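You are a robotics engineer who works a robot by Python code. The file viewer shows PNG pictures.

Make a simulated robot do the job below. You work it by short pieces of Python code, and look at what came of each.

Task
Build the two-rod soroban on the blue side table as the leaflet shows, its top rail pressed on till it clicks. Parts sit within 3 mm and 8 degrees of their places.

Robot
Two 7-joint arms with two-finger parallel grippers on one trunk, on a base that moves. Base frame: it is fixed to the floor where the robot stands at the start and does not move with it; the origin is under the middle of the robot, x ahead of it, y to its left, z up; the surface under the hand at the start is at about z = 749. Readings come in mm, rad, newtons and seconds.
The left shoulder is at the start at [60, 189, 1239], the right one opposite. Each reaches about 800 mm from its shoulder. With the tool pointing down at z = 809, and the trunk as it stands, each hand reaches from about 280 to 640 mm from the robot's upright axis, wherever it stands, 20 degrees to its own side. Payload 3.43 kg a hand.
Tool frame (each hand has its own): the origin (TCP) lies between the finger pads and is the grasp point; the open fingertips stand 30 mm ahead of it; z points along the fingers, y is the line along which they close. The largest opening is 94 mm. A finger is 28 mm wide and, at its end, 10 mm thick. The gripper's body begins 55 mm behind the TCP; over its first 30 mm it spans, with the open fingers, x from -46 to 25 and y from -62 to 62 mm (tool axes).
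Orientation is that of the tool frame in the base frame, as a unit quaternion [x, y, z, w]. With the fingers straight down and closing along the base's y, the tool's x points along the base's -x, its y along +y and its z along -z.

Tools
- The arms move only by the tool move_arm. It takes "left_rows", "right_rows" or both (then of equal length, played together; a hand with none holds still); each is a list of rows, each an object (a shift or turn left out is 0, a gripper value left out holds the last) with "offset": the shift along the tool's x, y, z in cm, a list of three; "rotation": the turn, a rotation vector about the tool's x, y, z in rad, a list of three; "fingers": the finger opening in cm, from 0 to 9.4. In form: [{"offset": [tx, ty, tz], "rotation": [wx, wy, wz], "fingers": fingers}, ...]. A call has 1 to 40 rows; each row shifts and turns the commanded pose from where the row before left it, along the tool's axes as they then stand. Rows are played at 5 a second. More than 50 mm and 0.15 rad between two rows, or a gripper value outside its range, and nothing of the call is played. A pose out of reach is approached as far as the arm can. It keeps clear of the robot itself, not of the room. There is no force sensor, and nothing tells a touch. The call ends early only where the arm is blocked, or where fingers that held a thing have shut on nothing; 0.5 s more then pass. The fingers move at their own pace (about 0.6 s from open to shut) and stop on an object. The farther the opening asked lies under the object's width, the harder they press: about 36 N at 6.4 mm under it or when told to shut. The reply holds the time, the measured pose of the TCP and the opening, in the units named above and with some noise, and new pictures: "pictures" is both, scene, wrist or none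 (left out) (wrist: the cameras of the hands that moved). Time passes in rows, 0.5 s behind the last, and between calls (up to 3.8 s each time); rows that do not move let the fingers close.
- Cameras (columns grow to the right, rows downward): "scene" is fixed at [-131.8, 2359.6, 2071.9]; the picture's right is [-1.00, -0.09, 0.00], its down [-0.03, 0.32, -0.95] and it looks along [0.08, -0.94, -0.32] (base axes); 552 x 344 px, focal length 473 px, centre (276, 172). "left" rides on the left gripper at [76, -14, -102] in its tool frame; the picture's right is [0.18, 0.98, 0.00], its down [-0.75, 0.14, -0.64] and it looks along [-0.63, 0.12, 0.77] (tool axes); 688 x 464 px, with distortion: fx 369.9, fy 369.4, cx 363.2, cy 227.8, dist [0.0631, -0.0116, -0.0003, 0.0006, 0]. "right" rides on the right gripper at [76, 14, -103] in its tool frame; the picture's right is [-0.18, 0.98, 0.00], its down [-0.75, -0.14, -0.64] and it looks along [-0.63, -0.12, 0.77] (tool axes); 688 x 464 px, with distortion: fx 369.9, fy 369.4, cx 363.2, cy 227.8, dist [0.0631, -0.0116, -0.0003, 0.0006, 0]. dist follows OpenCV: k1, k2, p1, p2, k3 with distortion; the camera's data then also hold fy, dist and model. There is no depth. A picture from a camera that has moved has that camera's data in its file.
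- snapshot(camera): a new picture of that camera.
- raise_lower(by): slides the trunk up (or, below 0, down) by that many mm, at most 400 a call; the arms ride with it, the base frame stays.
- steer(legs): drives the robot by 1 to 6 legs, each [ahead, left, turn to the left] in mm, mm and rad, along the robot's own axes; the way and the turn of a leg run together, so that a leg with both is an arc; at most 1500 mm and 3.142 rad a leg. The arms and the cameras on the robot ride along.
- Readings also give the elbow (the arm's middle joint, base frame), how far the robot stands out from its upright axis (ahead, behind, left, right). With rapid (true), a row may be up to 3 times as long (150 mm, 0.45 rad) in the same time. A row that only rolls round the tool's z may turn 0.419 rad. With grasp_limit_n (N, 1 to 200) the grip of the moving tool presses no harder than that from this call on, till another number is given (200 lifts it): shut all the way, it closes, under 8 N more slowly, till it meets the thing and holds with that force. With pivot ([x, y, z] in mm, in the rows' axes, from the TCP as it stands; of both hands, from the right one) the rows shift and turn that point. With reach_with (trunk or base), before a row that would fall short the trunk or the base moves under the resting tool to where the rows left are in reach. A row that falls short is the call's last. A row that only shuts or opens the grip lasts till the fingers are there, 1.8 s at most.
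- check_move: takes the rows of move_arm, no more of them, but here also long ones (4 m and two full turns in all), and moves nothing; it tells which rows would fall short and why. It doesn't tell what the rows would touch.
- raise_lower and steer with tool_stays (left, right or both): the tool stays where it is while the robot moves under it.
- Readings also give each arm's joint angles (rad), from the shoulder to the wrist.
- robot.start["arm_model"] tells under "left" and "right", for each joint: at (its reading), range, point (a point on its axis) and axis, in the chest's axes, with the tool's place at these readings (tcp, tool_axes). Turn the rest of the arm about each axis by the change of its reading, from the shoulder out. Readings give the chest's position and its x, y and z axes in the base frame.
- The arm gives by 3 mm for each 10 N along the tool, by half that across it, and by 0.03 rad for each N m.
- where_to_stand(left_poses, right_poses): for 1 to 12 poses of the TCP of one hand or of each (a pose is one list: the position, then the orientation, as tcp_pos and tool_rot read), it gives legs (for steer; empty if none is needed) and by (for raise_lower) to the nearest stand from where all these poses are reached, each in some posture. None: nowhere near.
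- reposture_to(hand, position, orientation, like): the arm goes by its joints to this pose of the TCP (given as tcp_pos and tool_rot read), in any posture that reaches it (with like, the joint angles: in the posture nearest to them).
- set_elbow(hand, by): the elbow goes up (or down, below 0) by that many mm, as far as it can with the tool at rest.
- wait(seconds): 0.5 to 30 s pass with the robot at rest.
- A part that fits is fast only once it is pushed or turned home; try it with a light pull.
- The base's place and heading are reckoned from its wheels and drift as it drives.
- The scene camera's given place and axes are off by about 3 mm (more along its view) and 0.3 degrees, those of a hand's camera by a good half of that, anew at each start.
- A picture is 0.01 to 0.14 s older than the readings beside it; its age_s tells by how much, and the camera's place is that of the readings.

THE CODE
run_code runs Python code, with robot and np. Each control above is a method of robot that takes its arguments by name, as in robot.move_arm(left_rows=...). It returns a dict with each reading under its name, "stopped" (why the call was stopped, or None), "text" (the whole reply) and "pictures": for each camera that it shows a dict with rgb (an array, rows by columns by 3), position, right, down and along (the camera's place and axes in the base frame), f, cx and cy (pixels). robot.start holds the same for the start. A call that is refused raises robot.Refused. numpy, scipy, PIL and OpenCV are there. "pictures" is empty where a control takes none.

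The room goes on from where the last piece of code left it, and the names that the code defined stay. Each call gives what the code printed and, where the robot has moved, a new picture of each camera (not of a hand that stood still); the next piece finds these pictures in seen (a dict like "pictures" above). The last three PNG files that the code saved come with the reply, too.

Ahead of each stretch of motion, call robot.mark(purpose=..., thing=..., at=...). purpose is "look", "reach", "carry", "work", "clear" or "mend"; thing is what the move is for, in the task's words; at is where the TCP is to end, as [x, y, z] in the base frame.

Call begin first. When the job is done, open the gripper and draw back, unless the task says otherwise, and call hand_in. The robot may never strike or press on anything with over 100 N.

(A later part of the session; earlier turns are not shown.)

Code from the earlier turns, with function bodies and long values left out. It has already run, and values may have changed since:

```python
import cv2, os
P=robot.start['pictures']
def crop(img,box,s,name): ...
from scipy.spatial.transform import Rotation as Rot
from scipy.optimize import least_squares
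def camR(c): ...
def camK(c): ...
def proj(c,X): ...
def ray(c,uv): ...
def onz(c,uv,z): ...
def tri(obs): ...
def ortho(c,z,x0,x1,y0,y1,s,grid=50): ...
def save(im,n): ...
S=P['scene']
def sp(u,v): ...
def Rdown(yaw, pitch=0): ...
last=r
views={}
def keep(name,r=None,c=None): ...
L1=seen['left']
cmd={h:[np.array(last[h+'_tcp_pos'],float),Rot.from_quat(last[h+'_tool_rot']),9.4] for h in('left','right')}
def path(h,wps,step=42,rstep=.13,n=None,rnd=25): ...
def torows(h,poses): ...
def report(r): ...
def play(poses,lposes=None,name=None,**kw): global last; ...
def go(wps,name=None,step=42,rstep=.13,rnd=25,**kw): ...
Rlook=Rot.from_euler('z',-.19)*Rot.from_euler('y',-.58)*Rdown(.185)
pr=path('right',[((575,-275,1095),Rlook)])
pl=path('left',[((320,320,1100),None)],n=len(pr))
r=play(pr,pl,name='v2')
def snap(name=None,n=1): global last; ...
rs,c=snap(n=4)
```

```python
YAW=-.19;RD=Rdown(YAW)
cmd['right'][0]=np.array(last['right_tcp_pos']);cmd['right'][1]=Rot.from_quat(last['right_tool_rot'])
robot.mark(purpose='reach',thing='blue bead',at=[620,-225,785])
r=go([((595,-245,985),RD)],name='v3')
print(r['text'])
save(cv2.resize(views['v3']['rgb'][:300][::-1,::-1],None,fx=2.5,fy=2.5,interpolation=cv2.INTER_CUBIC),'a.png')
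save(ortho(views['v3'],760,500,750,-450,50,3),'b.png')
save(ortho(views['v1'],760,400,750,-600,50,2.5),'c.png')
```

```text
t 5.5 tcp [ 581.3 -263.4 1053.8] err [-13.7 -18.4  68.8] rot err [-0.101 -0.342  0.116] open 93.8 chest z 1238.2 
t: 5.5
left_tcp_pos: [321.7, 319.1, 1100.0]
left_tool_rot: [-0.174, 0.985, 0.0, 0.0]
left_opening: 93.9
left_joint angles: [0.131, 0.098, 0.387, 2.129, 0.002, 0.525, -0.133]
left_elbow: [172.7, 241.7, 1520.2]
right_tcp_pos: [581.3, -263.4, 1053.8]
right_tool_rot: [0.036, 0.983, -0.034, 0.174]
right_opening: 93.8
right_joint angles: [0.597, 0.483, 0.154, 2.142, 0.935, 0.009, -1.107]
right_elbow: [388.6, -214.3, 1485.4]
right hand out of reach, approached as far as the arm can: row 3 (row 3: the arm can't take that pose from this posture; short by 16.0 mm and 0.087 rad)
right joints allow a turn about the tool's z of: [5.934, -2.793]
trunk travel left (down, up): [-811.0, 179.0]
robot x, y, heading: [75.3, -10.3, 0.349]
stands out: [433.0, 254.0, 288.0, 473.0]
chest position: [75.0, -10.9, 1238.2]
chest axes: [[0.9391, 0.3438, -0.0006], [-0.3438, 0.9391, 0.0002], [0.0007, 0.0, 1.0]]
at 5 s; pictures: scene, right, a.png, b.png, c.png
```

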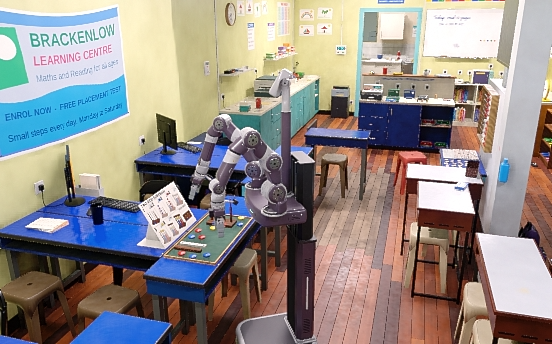

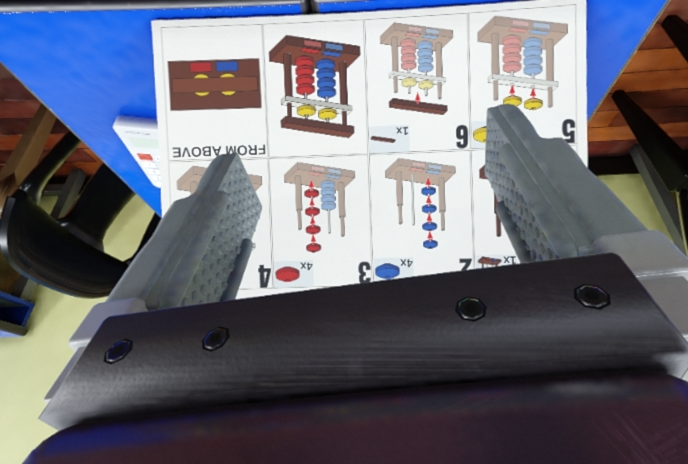

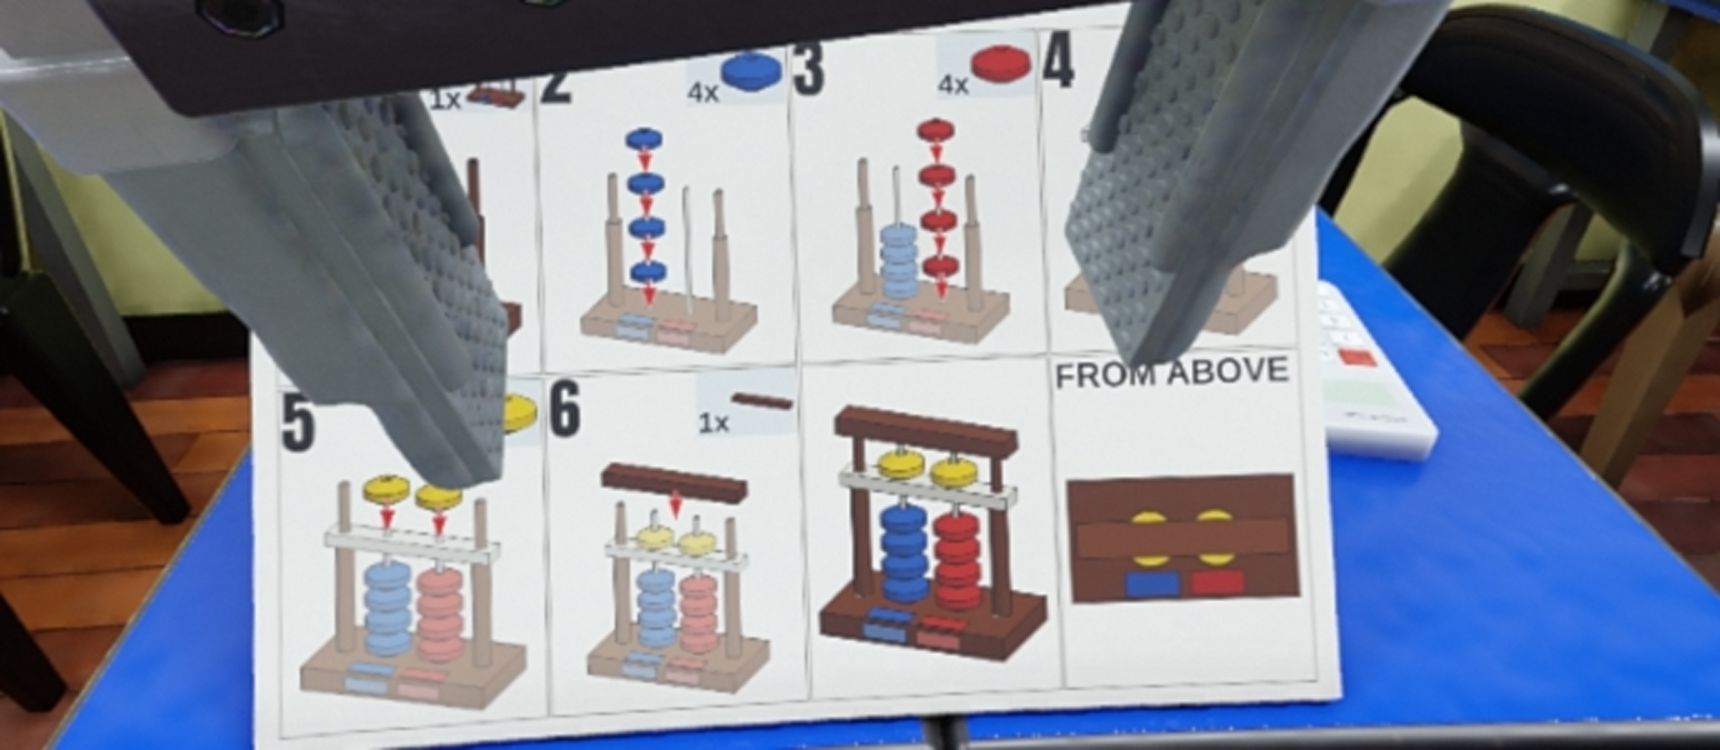

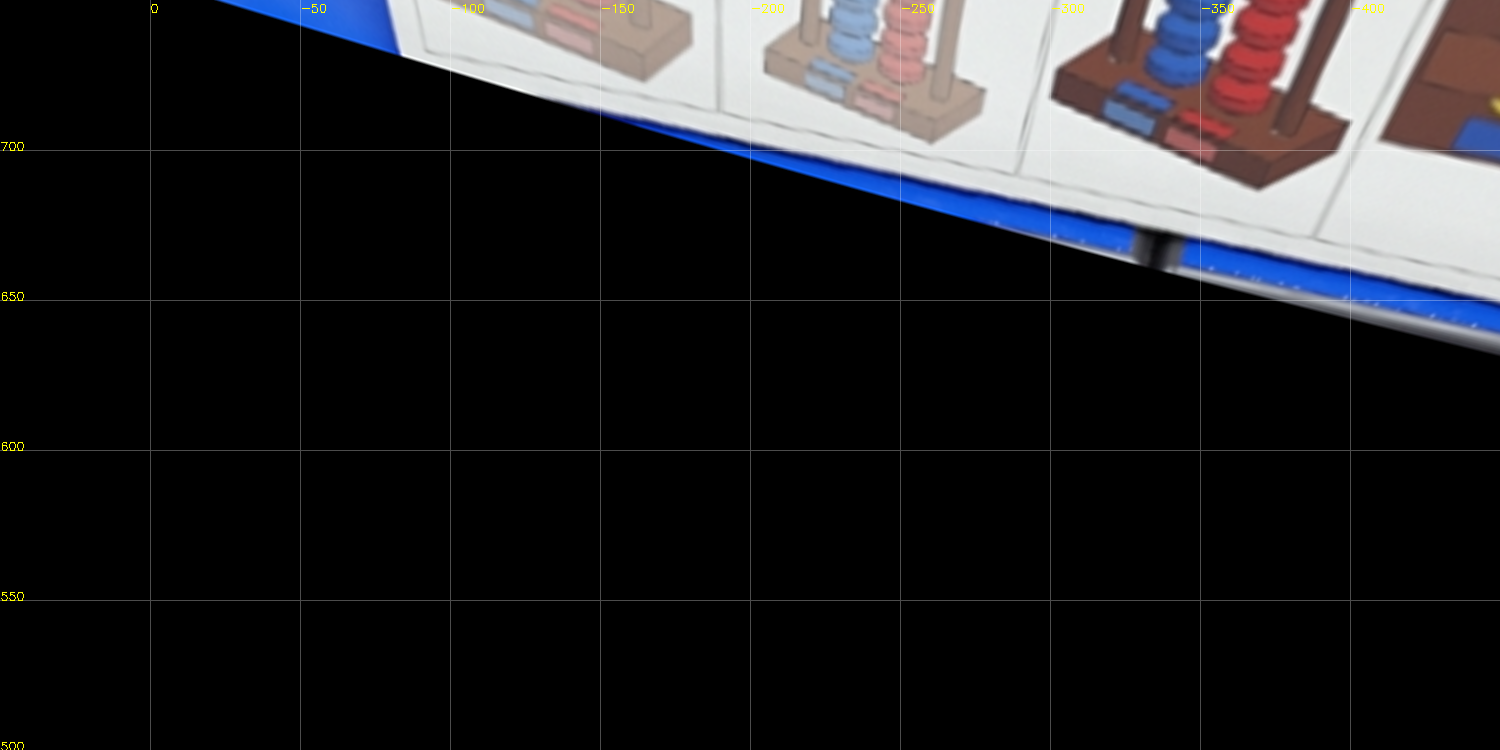

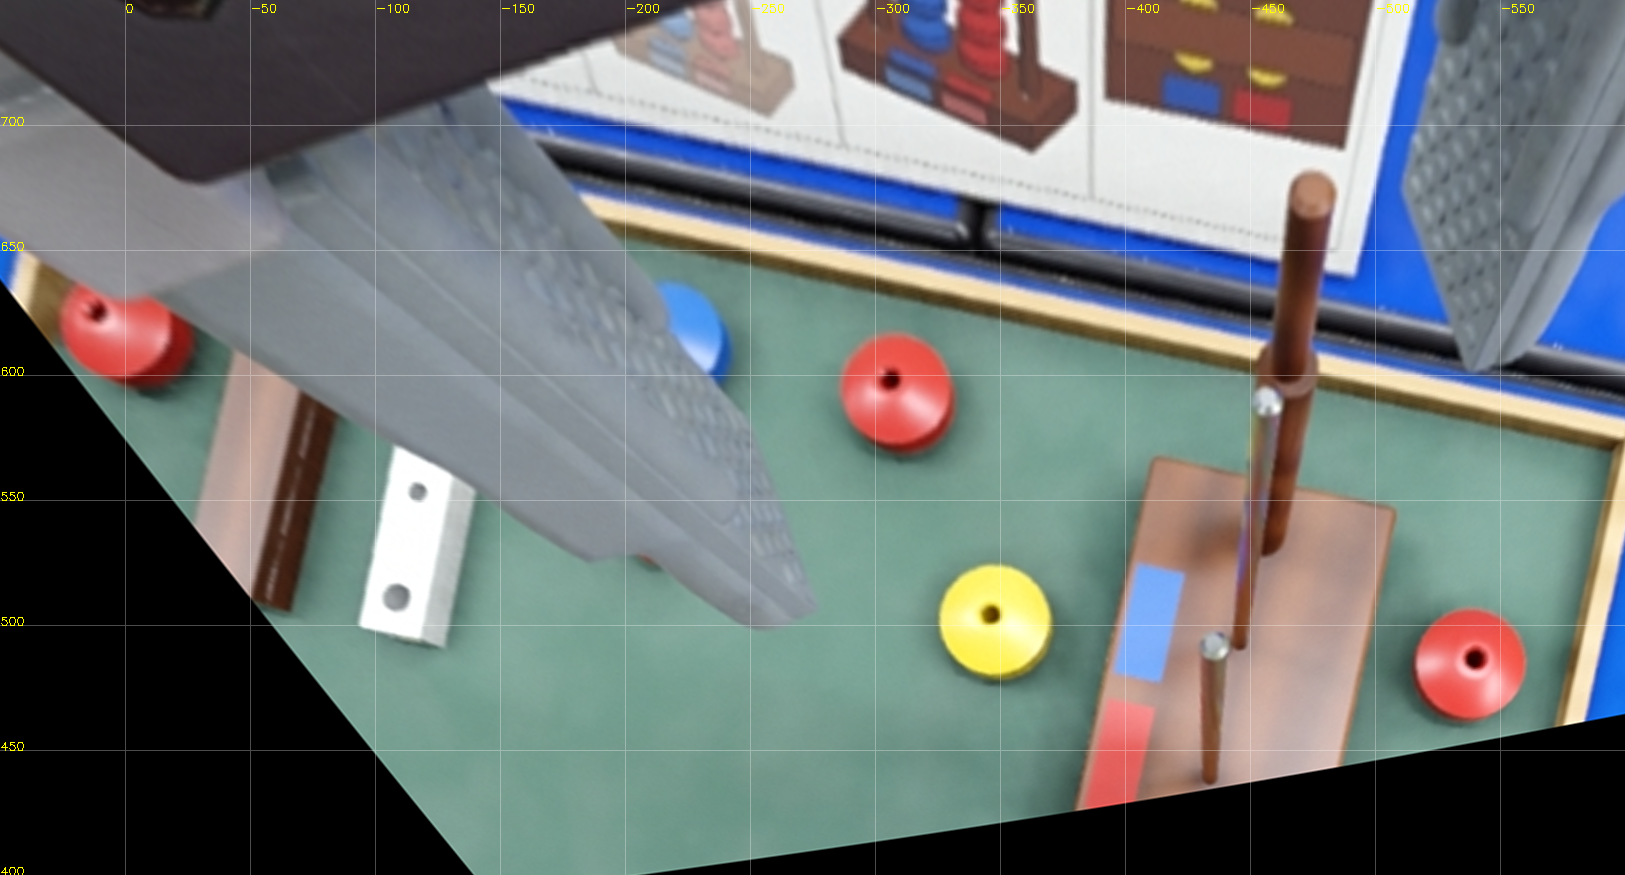

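```python
AM=robot.start['arm_model']['right']
def fk(q,r=None):
    r=r or last
    R=Rot.identity();t=np.zeros(3)
    for i in range(7):
        a=np.array(AM['axis'][i]);a/=np.linalg.norm(a);p=np.array(AM['point'][i]);Ri=Rot.from_rotvec(a*(q[i]-AM['at'][i]))
        t=t+R.apply(p-Ri.apply(p));R=R*Ri
    C=Rot.from_matrix(np.array(r['chest axes']).T)
    return C.apply(R.apply(AM['tcp'])+t)+r['chest position'],C*R*Rot.from_matrix(np.array(AM['tool_axes']).T)
def ik(p,R,q0=(.6,.5,.6,1.5,0,.5,-1)):
    lo,hi=np.array(AM['range']).T
    def f(q):
        a,b=fk(q);return np.r_[a-p,300*(b*R.inv()).as_rotvec(),2*(q-np.array(q0))*[0,1,1,1,1,1,0]]
    s=least_squares(f,q0,bounds=(lo,hi));return s.x,np.linalg.norm(s.fun[:6])
print(fk(last['right_joint angles'])[0])
def sync():
    cmd['right'][0]=np.array(last['right_tcp_pos']);cmd['right'][1]=Rot.from_quat(last['right_tool_rot'])
sync()
for p in [(600,-225,900),(608,-217,785),(620,0,785),(545,35,785),(500,-445,980),(340,-412,785),(485,-537,785)]: print(p,*ik(np.array(p),RD))
pr=path('right',[((600,-222,880),RD)])
print(robot.check_move(right_rows=torows('right',pr))['text'])
```

```text
[ 579.289 -261.471 1054.185]
(600, -225, 900) [0.495 0.784 0.632 1.335 0.003 0.392 0.044] 0.006517030797848067
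(608, -217, 785) [0.472 1.191 0.559 1.068 0.003 0.324 0.065] 0.01991069069520535
(620, 0, 785) [-0.022  1.322  0.425  0.929  0.003  0.466  0.561] 0.03414316429247618
(545, 35, 785) [-0.171  1.156  0.597  1.106  0.005  0.283  0.708] 0.017108673531562014
(500, -445, 980) [ 1.091  0.584  0.59   1.44   0.001  0.529 -0.551] 0.003094460275851665
(340, -412, 785) [ 1.388  0.916  0.909  1.391 -0.002 -0.074 -0.845] 0.015928875556574972
(485, -537, 785) [ 1.257  1.379  0.371  0.871  0.001  0.522 -0.717] 0.04224134321874689
every row is in reach
at 5 s; pictures: scene
```

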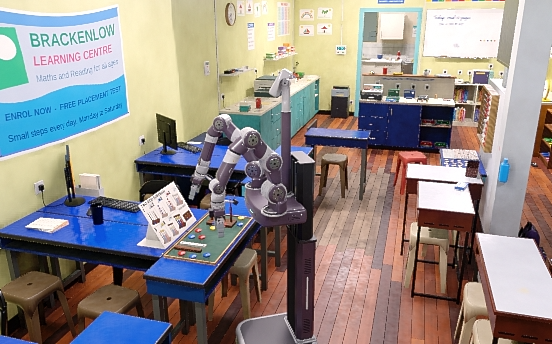

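```python
tp=np.array([600,-222,890.]);q1,_=ik(tp,RD);q0=np.array(last['right_joint angles'])
tr=np.array([fk(q0+(q1-q0)*a)[0] for a in np.linspace(0,1,7)]);print(tr)
assert tr[:,0].max()<660 and tr[:,1].min()>-300
r=robot.reposture_to(hand='right',position=list(tp),orientation=list(RD.as_quat()),like=list(q1));last=r
cmd['right'][0]=tp;cmd['right'][1]=RD;report(r);print(r['text'])
keep('v4',c=snap(n=3)[1])
save(ortho(views['v4'],760,500,750,-450,50,3),'b.png')
```

```text
[[ 579.289 -261.471 1054.185]
 [ 595.8   -248.992 1030.188]
 [ 606.2   -237.835 1003.952]
 [ 610.999 -228.94   976.103]
 [ 610.935 -223.047  947.334]
 [ 606.924 -220.657  918.383]
 [ 599.996 -221.999  890.006]]
t 7.1 tcp [ 600.1 -221.2  890.6] err [0.1 0.8 0.6] rot err [-0.004  0.    -0.006] open 93.8 chest z 1235.5 
t: 7.1
left_tcp_pos: [322.1, 318.7, 1100.0]
left_tool_rot: [-0.174, 0.985, 0.0, 0.0]
left_opening: 93.9
left_joint angles: [0.131, 0.138, 0.297, 2.183, 0.002, 0.522, -0.133]
left_elbow: [172.7, 241.7, 1520.2]
right_tcp_pos: [600.1, -221.2, 890.6]
right_tool_rot: [0.098, 0.995, -0.002, 0.0]
right_opening: 93.8
right_joint angles: [0.483, 1.108, -0.005, 1.766, -0.01, 0.272, 0.072]
right_elbow: [496.0, -206.6, 1346.6]
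trunk travel left (down, up): [-811.0, 179.0]
robot x, y, heading: [75.4, -10.3, 0.349]
stands out: [472.0, 254.0, 287.0, 439.0]
chest position: [77.1, -10.9, 1235.5]
chest axes: [[0.9391, 0.3437, -0.0015], [-0.3437, 0.9391, 0.0005], [0.0016, 0.0, 1.0]]
at 7 s; pictures: scene, right, b.png
```

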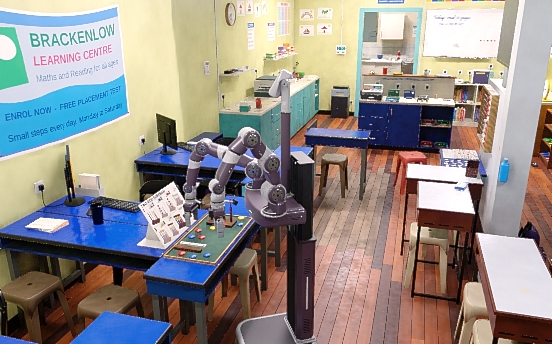

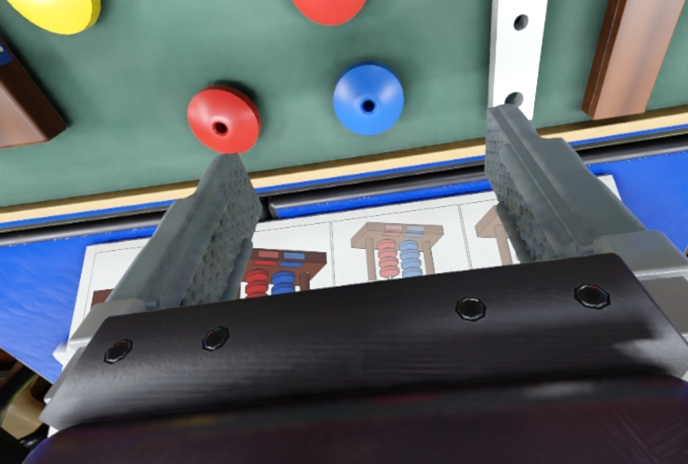

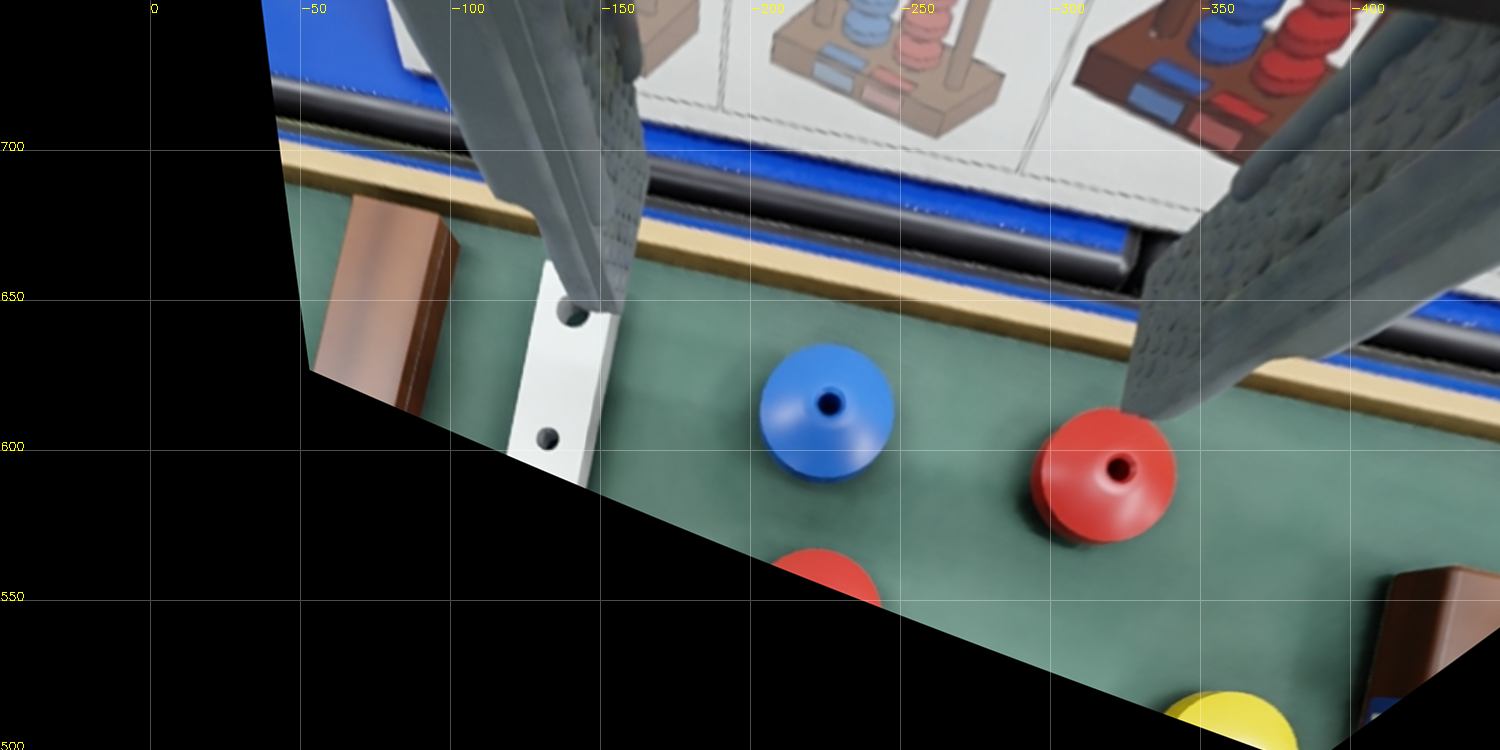

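```python
def zoom(c,u,v,hw=25,s=10,marks=(),gam=1):
    M=np.array([[s,0,-(u-hw)*s],[0,s,-(v-hw)*s]],float)
    im=cv2.warpAffine(c['rgb'],M,(int(2*hw*s),int(2*hw*s)),flags=cv2.INTER_CUBIC)
    if gam!=1: im=(255*(im/255.)**gam).astype(np.uint8)
    g=10 if hw<=45 else 20
    for k in range(int(np.ceil((u-hw)/g)*g),int(u+hw),g):
        x=int((k-u+hw)*s);cv2.line(im,(x,0),(x,8),(255,255,255),1);cv2.putText(im,str(k),(x-12,20),0,.4,(255,255,255),1)
    for k in range(int(np.ceil((v-hw)/g)*g),int(v+hw),g):
        y=int((k-v+hw)*s);cv2.line(im,(0,y),(8,y),(255,255,255),1);cv2.putText(im,str(k),(10,y+4),0,.4,(255,255,255),1)
    for m in marks:
        for p in np.reshape(m,(-1,2)):
            if np.isfinite(p).all(): cv2.circle(im,(int(round((p[0]-u+hw)*s)),int(round((p[1]-v+hw)*s))),1,(0,255,0),-1)
    return im
V=views
save(np.vstack([np.hstack([zoom(V['v4'],225,120,45,6),zoom(V['v4'],368,100,45,6),zoom(V['v1'],434,175,27,10)]),
np.hstack([zoom(V['v4'],600,95,45,6,gam=.6),zoom(V['v1'],635,140,27,10),zoom(V['v1'],229,40,45,6)])]),'a.png')
print(tri([(V['v1'],(434,175)),(V['v4'],(220,128))]))
```

```text
(array([ 587.004, -313.245,  775.676]), [array([-1. ,  1.9]), array([-0.7, -4.1])])
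at 7 s; pictures: a.png
```

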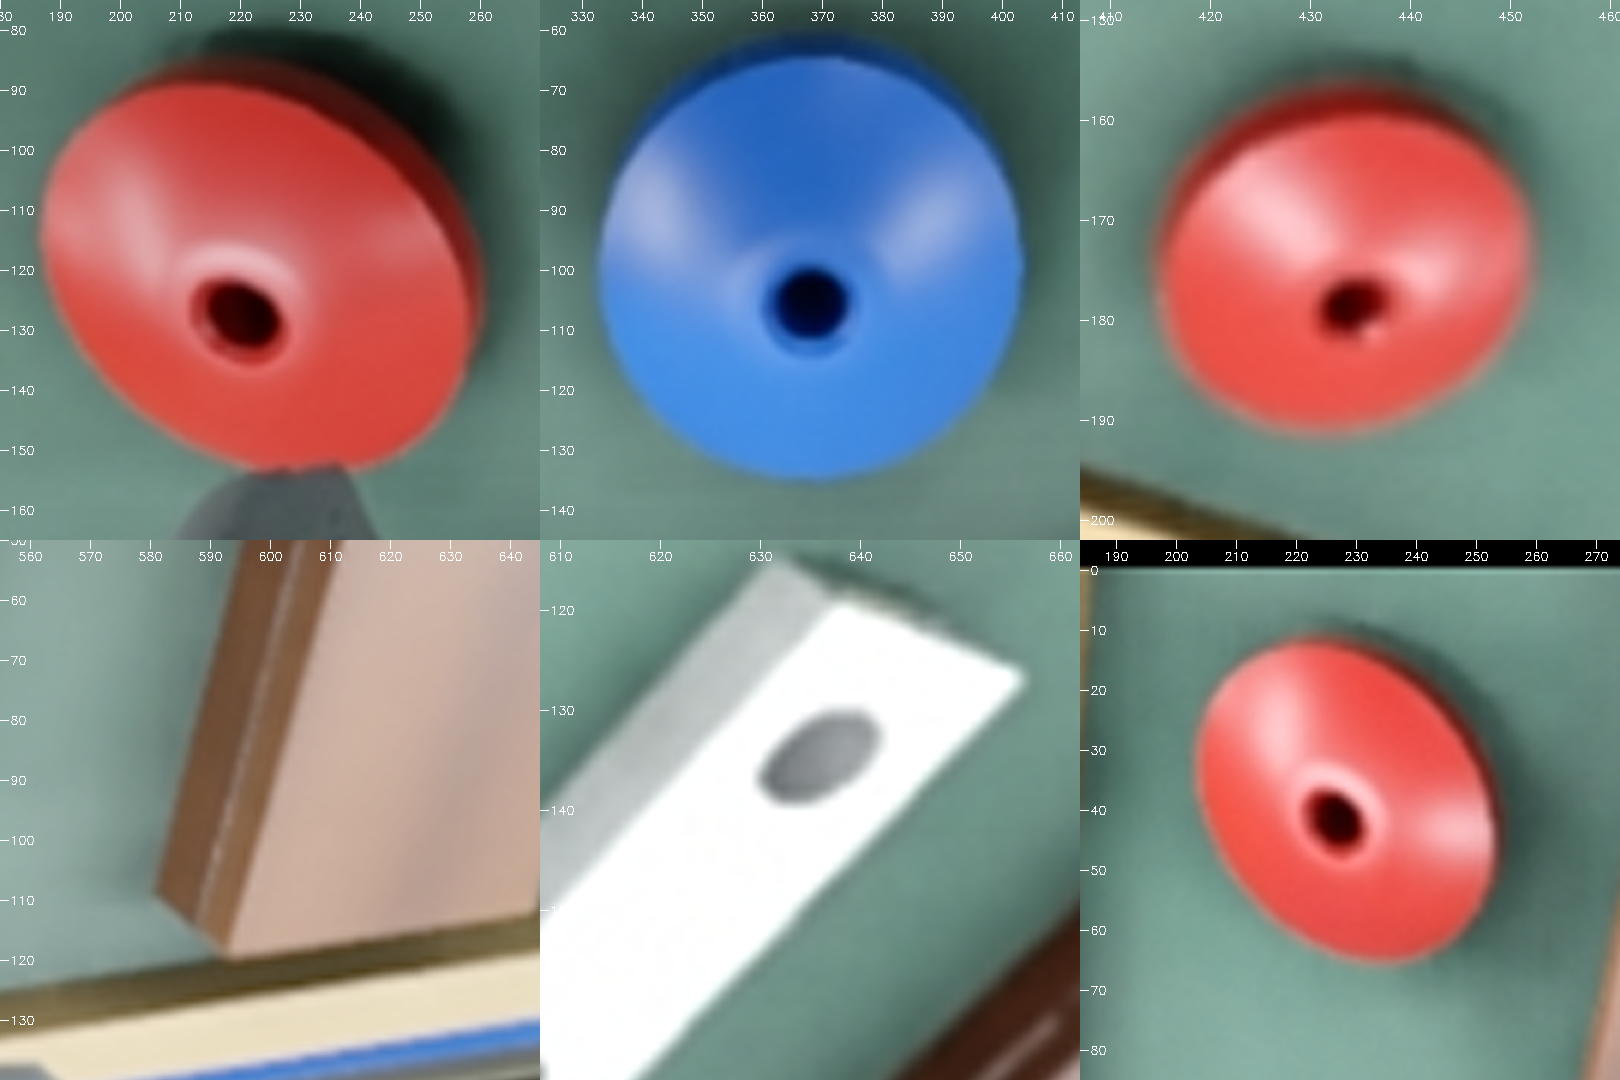

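```python
from scipy.ndimage import map_coordinates, gaussian_filter1d
def samp(c,uv):
    im=c['rgb'].astype(float)
    return np.stack([map_coordinates(im[...,k],[uv[...,1],uv[...,0]],order=1,mode='nearest') for k in range(3)],-1)
def circ(C,r,n=60):
    a=np.linspace(0,2*np.pi,n,endpoint=False);return np.array(C)+r*np.c_[np.cos(a),np.sin(a),0*a]
def fitcirc(c,C,r,win=(2.5,1.2,.8),fixr=False,n=90,keepf=None):
    C=np.array(C,float)
    a=np.linspace(0,2*np.pi,n,endpoint=False);d=np.c_[np.cos(a),np.sin(a),0*a]
    if keepf is not None: d=d[keepf(d)]
    mmpx=np.linalg.norm(C-c['position'])/370
    for w in win:
        t=np.arange(-w-2*mmpx,w+2*mmpx,mmpx/8)
        X=C+d[:,None]*(r+t)[None,:,None]
        uv=proj(c,X);I=samp(c,uv)
        g=np.linalg.norm(gaussian_filter1d(I,5,axis=1,order=1),axis=2)*(abs(t)<=w)
        k=g.argmax(1);E=X[np.arange(len(d)),k];gs=g.max(1);e=uv[np.arange(len(d)),k]
        ok=(gs>.5)&(e[:,1]>2)&(e[:,0]>2)&(e[:,0]<685)
        s=least_squares(lambda p:np.linalg.norm(E[ok,:2]-p[:2],axis=1)-(r if fixr else p[2]),[C[0],C[1],r],loss='cauchy',f_scale=.25*mmpx)
        C[:2]=s.x[:2];r=r if fixr else s.x[2]
    return C,r,np.median(abs(s.fun))
print(tri([(V['v1'],(434.3,178.5)),(V['v4'],(220.5,127.3))]))
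o=[]
for v,uv in [('v1',(433.5,175.7)),('v4',(223,121.5)),('v4',(368,100)),('v1',(229,39)),('v1',(423,93))]:
    C,r_,e=fitcirc(V[v],onz(V[v],uv,766),21.8);print(v,C,r_,e);o.append((V[v],proj(V[v],C),C,r_))
print(tri([x[:2] for x in o[:2]]))
save(np.hstack([zoom(x[0],*x[1],45,5,marks=[proj(x[0],circ(x[2],x[3])),proj(x[0],circ(x[2]-[0,0,6],x[3],30))]) for x in o[:3]]),'a.png')
# rail corner top and bottom
for z in (749,752,755): 
    b=onz(V['v4'],(581,109),z);v=ray(V['v4'],(593,119.7));t=np.linalg.norm((b-V['v4']['position'])[:2])/np.linalg.norm(v[:2]);print(b,V['v4']['position']+t*v)
print(tri([(V['v4'],(520.5,22)),(L1,(96,64))]))
```

```text
(array([ 587.831, -312.148,  778.37 ]), [array([-0.2,  0.4]), array([-0.1, -0.9])])
v1 [ 591.024 -310.034  766.   ] 21.412757964821246 0.11121244610823666
v4 [ 590.247 -316.145  766.   ] 21.701220082103294 0.07588021314122884
v4 [ 610.984 -224.736  766.   ] 21.67274971337016 0.060855961792828595
v1 [ 483.001 -536.435  766.   ] 21.449818871892422 0.11781509128752354
v1 [ 500.263 -348.942  766.   ] 21.549915757161706 0.06811635921953041
(array([ 587.869, -312.271,  772.594]), [array([-0.2,  0.5]), array([-0.1, -1. ])])
[674.998 -98.683 749.   ] [674.987 -98.668 765.896]
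[673.189 -99.856 752.   ] [673.179 -99.841 768.687]
[ 671.381 -101.03   755.   ] [ 671.371 -101.015  771.479]
(array([ 601.532, -134.774,  771.227]), [array([1.5, 2.3]), array([-0.1, -1.4])])
at 7 s; pictures: a.png
```

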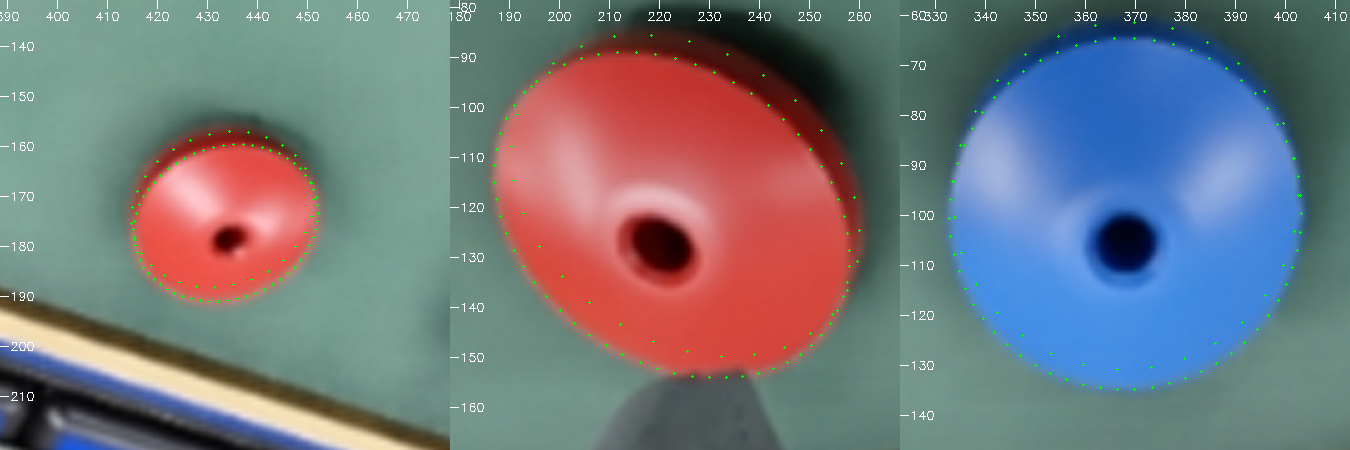

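```python
def play(poses,lposes=None,name=None,**kw):
    global last
    a={'right_rows':torows('right',poses)}
    ck=robot.check_move(**a)['text']
    if 'every row is in reach' not in ck: print(ck); raise RuntimeError('check')
    r=robot.move_arm(**a,pictures='none',**kw)
    cmd['right']=list(poses[-1])
    last=r;report(r)
    if name: keep(name,c=snap(n=3)[1])
    if r['stopped'] or 'out of reach' in r['text']: print(r['text']); raise RuntimeError('stopped')
    return r
ZR=772.
C,r_,e=fitcirc(V['v4'],onz(V['v4'],(368,100),ZR),21.1);print(C,r_)
go([((C[0],C[1],818),RD,6.2)],name='v5')
C2,r2,e=fitcirc(V['v5'],C,21.1,win=(4,2,1,.6));print(C2,r2,e)
print(tri([(V['v4'],proj(V['v4'],C)),(V['v5'],proj(V['v5'],C2))]))
save(zoom(V['v5'],365,150,130,4,marks=[proj(V['v5'],circ(C2,r2))]),'a.png')
```

```text
[ 608.787 -223.91   772.   ] 21.09906335154673
t 8.3 tcp [ 608.5 -223.1  820.6] err [-0.287  0.81   2.6  ] rot err [0.002 0.002 0.002] open 61.9 chest z 1235.5 
[ 609.383 -222.374  772.   ] 21.04948472132519 0.032407101740075106
(array([ 609.342, -223.24 ,  771.388]), [array([1.4, 0. ]), array([-1.8, -0.1])])
at 8 s; pictures: scene, right, a.png
```

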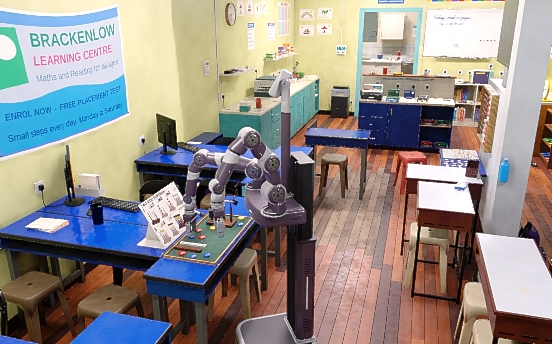

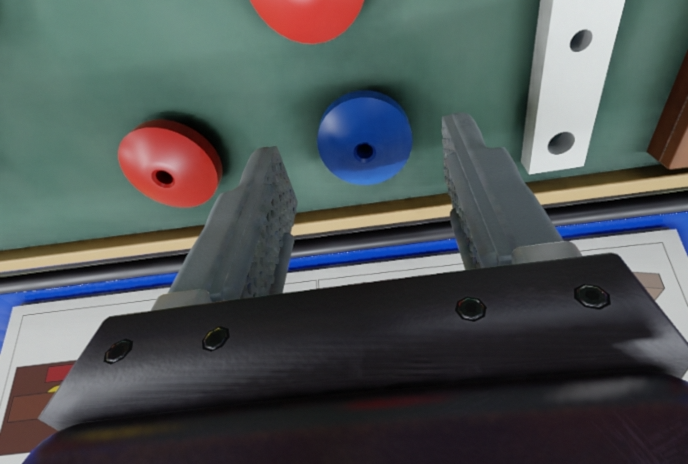

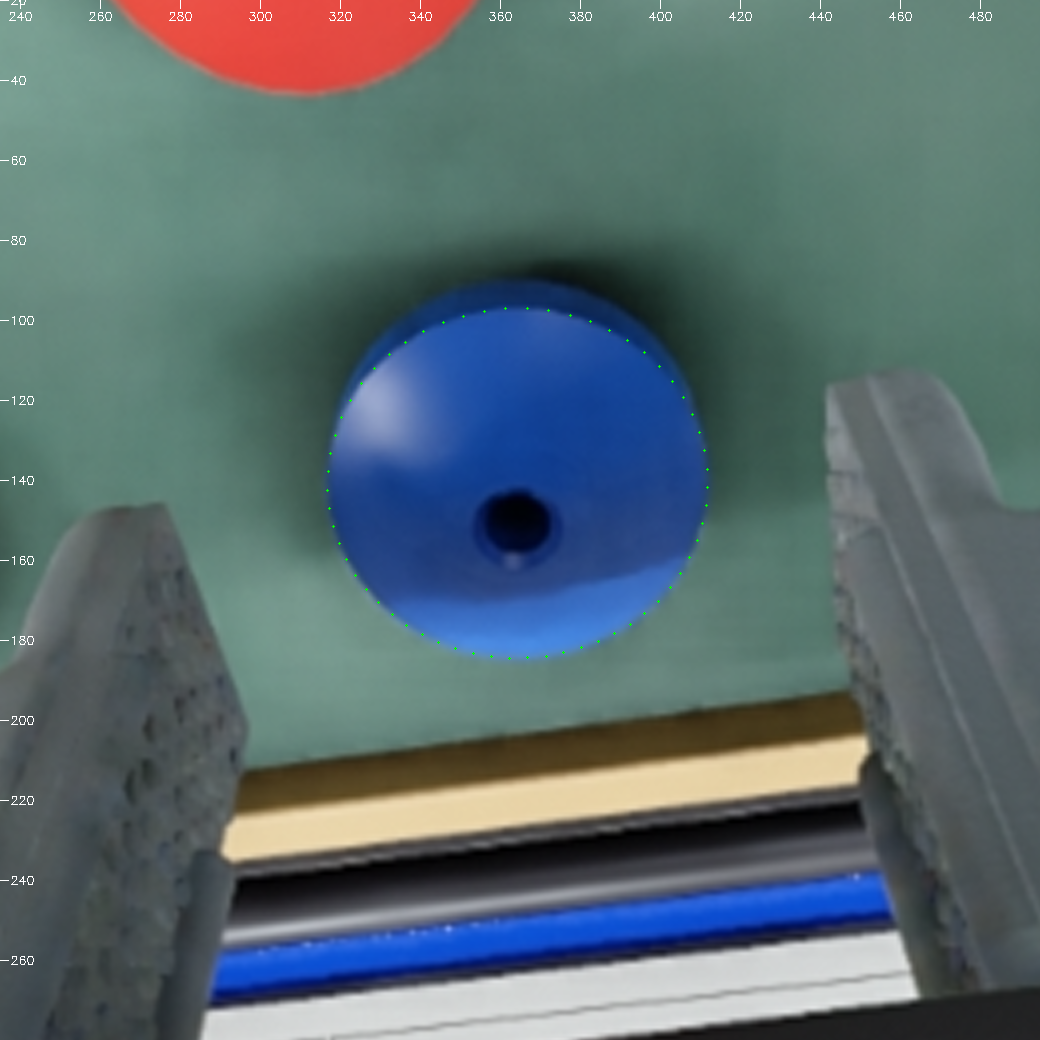

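```python
ts=[v['rot'].inv().apply(v['position']-v['tcp']) for v in V.values()]
Rs=[(v['rot'].inv()*Rot.from_matrix(camR(v).T)) for v in V.values()]
print(np.array(ts));print(np.array([x.as_rotvec() for x in Rs]))
Tc=np.mean(ts,0);Rc=Rot.concatenate(Rs).mean()
def toolcam(c):
    d=dict(c);d['position']=Tc;M=Rc.as_matrix();d['right'],d['down'],d['along']=M[:,0],M[:,1],M[:,2];return d
T=toolcam(V['v5'])
for uv,y in [((276,146),-31),((297,201),-31),((441.6,116.5),31),((443,175),31)]:
    v=ray(T,uv);print(onz(T,uv,30),Tc+v*(y-Tc[1])/v[1])
print(last['text'])
```

```text
[[  77.072   13.954 -103.1  ]
 [  75.922   14.808 -102.5  ]
 [  76.5     14.854 -101.953]
 [  75.585   14.701 -102.091]
 [  75.628   12.481 -101.68 ]
 [  75.534   15.056 -101.809]]
[[-0.506 -0.607  1.68 ]
 [-0.508 -0.605  1.677]
 [-0.504 -0.609  1.679]
 [-0.505 -0.609  1.677]
 [-0.505 -0.609  1.675]
 [-0.504 -0.612  1.676]]
[ 14.742 -31.842  30.   ] [ 15.861 -31.     27.588]
[-12.15  -31.721  30.   ] [-10.768 -31.     27.929]
[14.817 32.337 30.   ] [19.358 31.    20.196]
[-10.631  31.733  30.   ] [-6.984 31.    24.437]
t: 8.3
left_tcp_pos: [322.1, 318.9, 1100.0]
left_tool_rot: [-0.174, 0.985, 0.0, 0.0]
left_opening: 93.9
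left_joint angles: [0.131, 0.138, 0.297, 2.183, 0.002, 0.522, -0.133]
left_elbow: [172.7, 241.7, 1520.2]
right_tcp_pos: [608.5, -223.1, 820.6]
right_tool_rot: [0.094, 0.996, 0.001, -0.001]
right_opening: 61.9
right_joint angles: [0.485, 1.314, 0.012, 1.573, 0.0, 0.243, 0.056]
right_elbow: [512.5, -207.7, 1280.5]
right joints allow a turn about the tool's z of: [2.967, -2.967]
trunk travel left (down, up): [-808.0, 182.0]
robot x, y, heading: [75.4, -10.3, 0.349]
stands out: [480.0, 254.0, 287.0, 437.0]
chest position: [77.1, -10.8, 1235.5]
chest axes: [[0.9391, 0.3437, -0.0015], [-0.3437, 0.9391, 0.0005], [0.0016, 0.0001, 1.0]]
at 8 s; pictures: none, as the robot has not moved
```

```python
Tc=np.array([76,14.3,-102.4])
def grip(f,name=None,**kw):
    global last
    r=robot.move_arm(right_rows=[{'fingers':f}],**kw);cmd['right'][2]=f;last=r;report(r)
    if name: keep(name,c=snap(n=3)[1])
    return r
go([((609.5,-223.2,787.5),RD)])
robot.mark(purpose='reach',thing='blue bead',at=[609.5,-223.2,788])
grip(0,name='g1',grasp_limit_n=20)
def inhand(c,z=16.5):
    T=toolcam(c);C,r,e=fitcirc(T,(0,0,z),21,win=(3,2,1,.6))
    return Tc+(C-Tc)*21/r,e
print(inhand(V['g1']))
for uv in [(309.5,154.5),(338.5,68),(291,209)]:
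    print([onz(V['v1'],uv,z) for z in (925,935,945)])
print([onz(V['v1'],uv,780) for uv in [(328.5,68),(347,6)]])
```

```text
t 9.1 tcp [ 609.3 -223.7  786.6] err [-0.2 -0.5 -0.9] rot err [0.002 0.004 0.002] open 61.9 chest z 1235.5 
t 10.3 tcp [ 607.9 -222.6  787.5] err [-1.6  0.6  0. ] rot err [0.004 0.002 0.002] open 41.2 chest z 1235.4 
(array([-0.317,  0.419, 15.583]), np.float64(0.09756109329903495))
[array([ 496.873, -445.506,  925.   ]), array([ 491.223, -444.847,  935.   ]), array([ 485.572, -444.188,  945.   ])]
[array([ 440.987, -433.387,  925.   ]), array([ 437.93, -433.29,  935.  ]), array([ 434.872, -433.193,  945.   ])]
[array([ 543.33, -455.55,  925.  ]), array([ 535.523, -454.424,  935.   ]), array([ 527.717, -453.299,  945.   ])]
[array([ 486.863, -443.901,  780.   ]), array([ 435.94 , -433.611,  780.   ])]
at 10 s; pictures: scene, right
```

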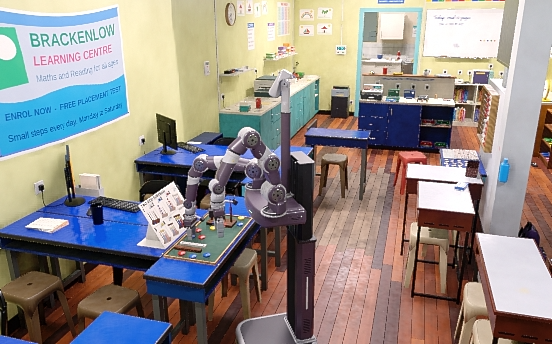

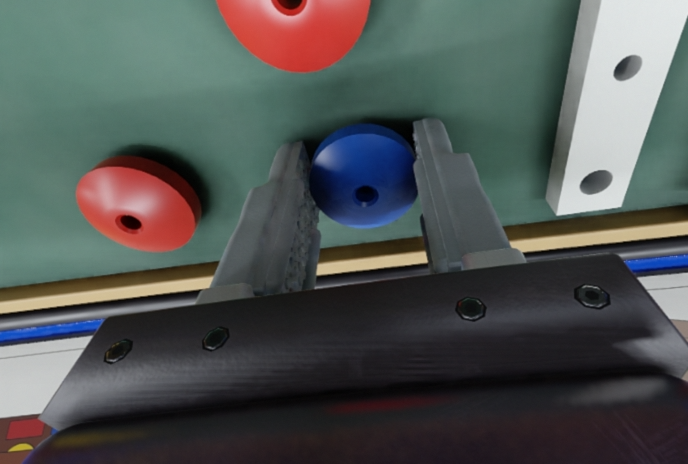

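```python
YAW=-.2;RD=Rdown(YAW)
robot.mark(purpose='carry',thing='blue bead',at=[487,-444,915])
go([((605,-226,835),),((505,-365,1020),RD)],name='f1')
go([((487,-444,1025),RD)],name='f2')
save(np.vstack([cv2.resize(V[k]['rgb'][:280],None,fx=2.2,fy=2.2,interpolation=cv2.INTER_CUBIC) for k in('f1','f2')]),'a.png')
print(inhand(V['f2']))
```

```text
t 12.6 tcp [ 503.8 -364.  1021.4] err [-1.2  1.   1.4] rot err [0.002 0.004 0.004] open 41.2 chest z 1236.1 
t 14.1 tcp [ 487.  -445.1 1025.4] err [ 0.  -1.1  0.4] rot err [0.002 0.004 0.004] open 41.2 chest z 1236.2 
(array([-0.286,  0.504, 15.475]), np.float64(0.07691900641937544))
at 14 s; pictures: scene, right, a.png
```

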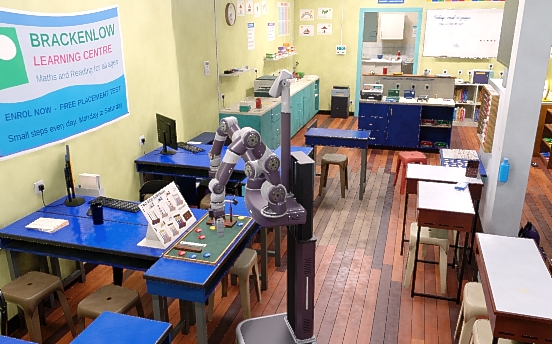

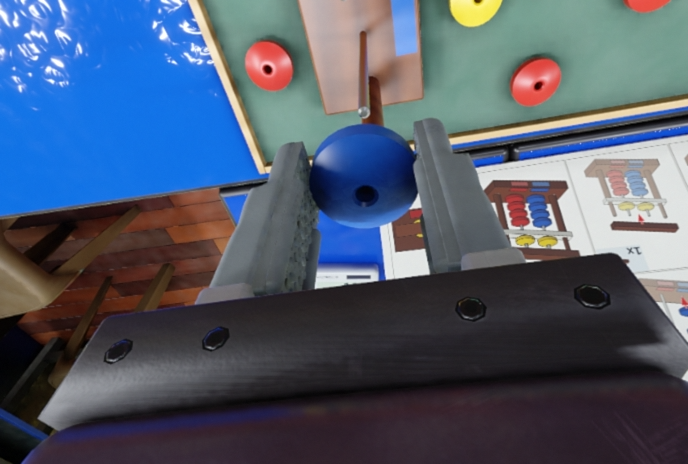

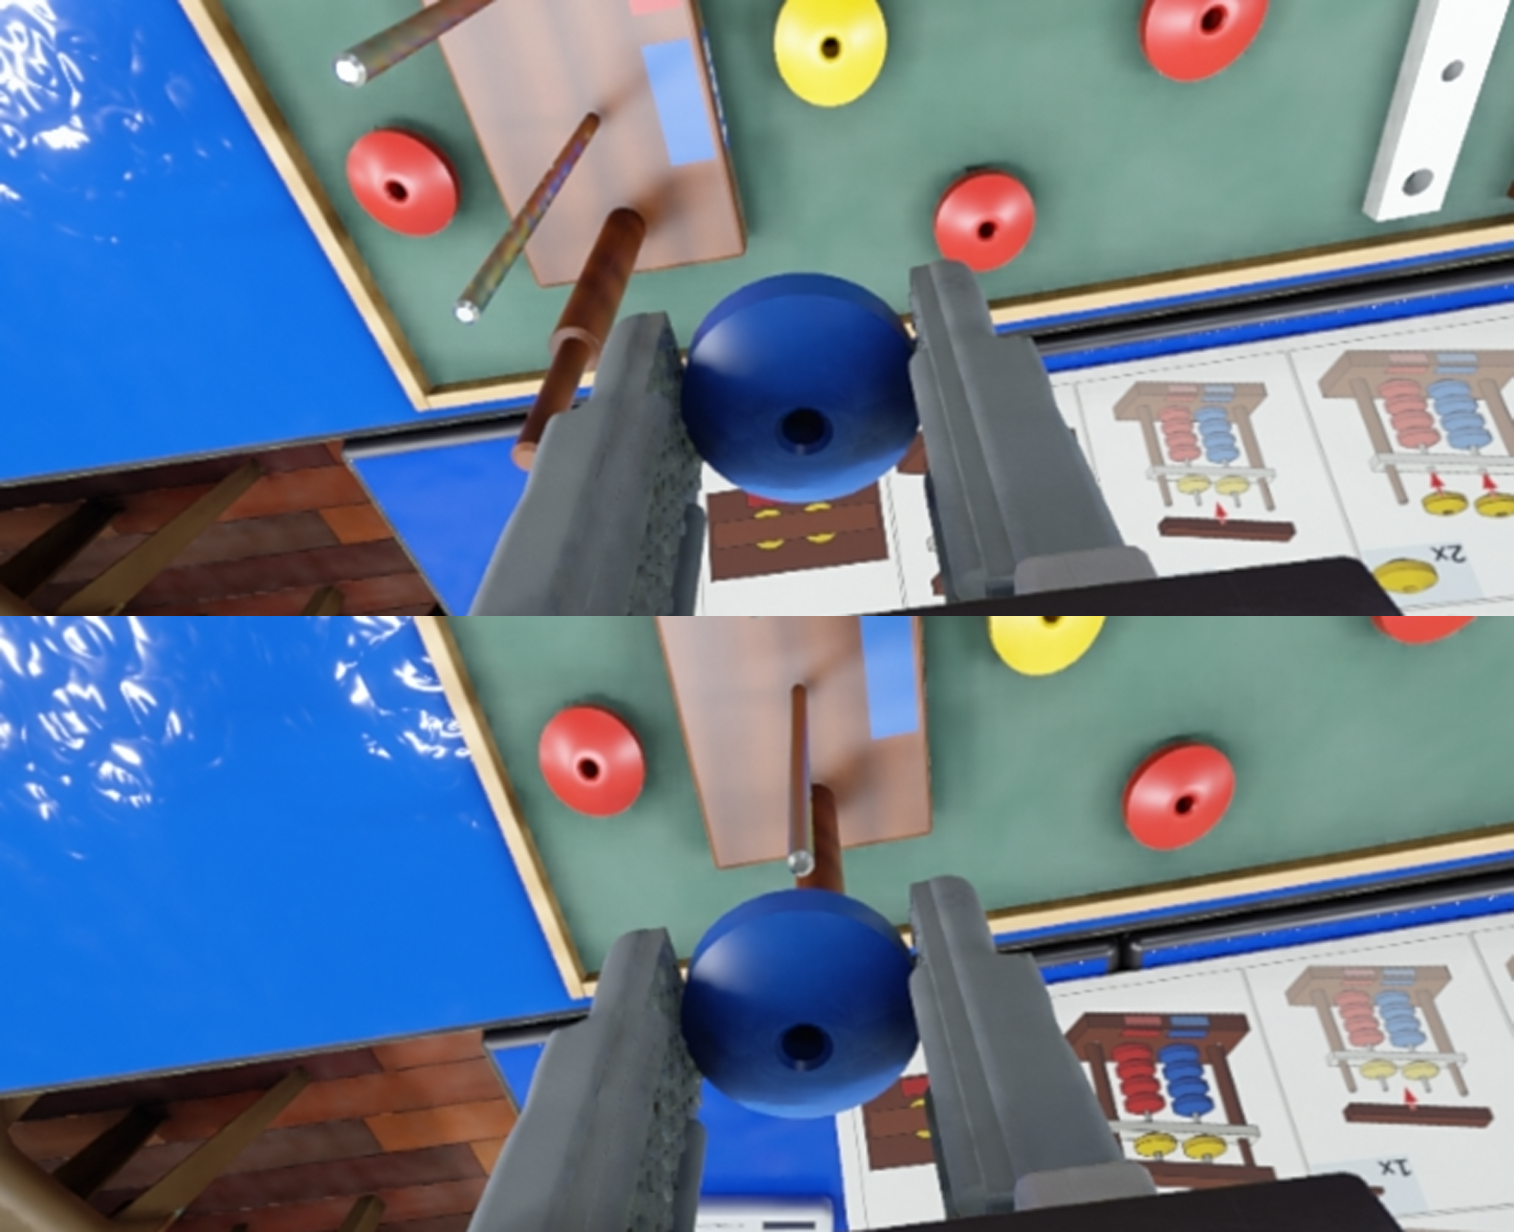

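```python
def sheet(items,name='a.png',hw=14,s=14,cols=4,gam=1):
    ims=[]
    for it in items:
        im=zoom(V[it[0]],it[1][0],it[1][1],hw,s,marks=[it[1]]+list(it[2:]),gam=gam);cv2.putText(im,it[0],(im.shape[1]-60,im.shape[0]-8),0,.6,(255,255,0),1);ims.append(im)
    while len(ims)%cols: ims.append(ims[0]*0)
    save(np.vstack([np.hstack(ims[i:i+cols]) for i in range(0,len(ims),cols)]),name)
sheet([('v1',(309.5,154.5)),('v1',(338.5,68)),('v1',(291,209)),('f2',(363.5,111.5)),('f1',(211.5,142)),('f1',(158.5,31.5)),('f1',(238.5,207)),('f1',(268.5,53.5)),('f2',(362.7,33.5)),('v1',(328.5,68)),('v1',(347,6)),('f1',(260.5,157))])
```

```text
at 14 s; pictures: a.png
```

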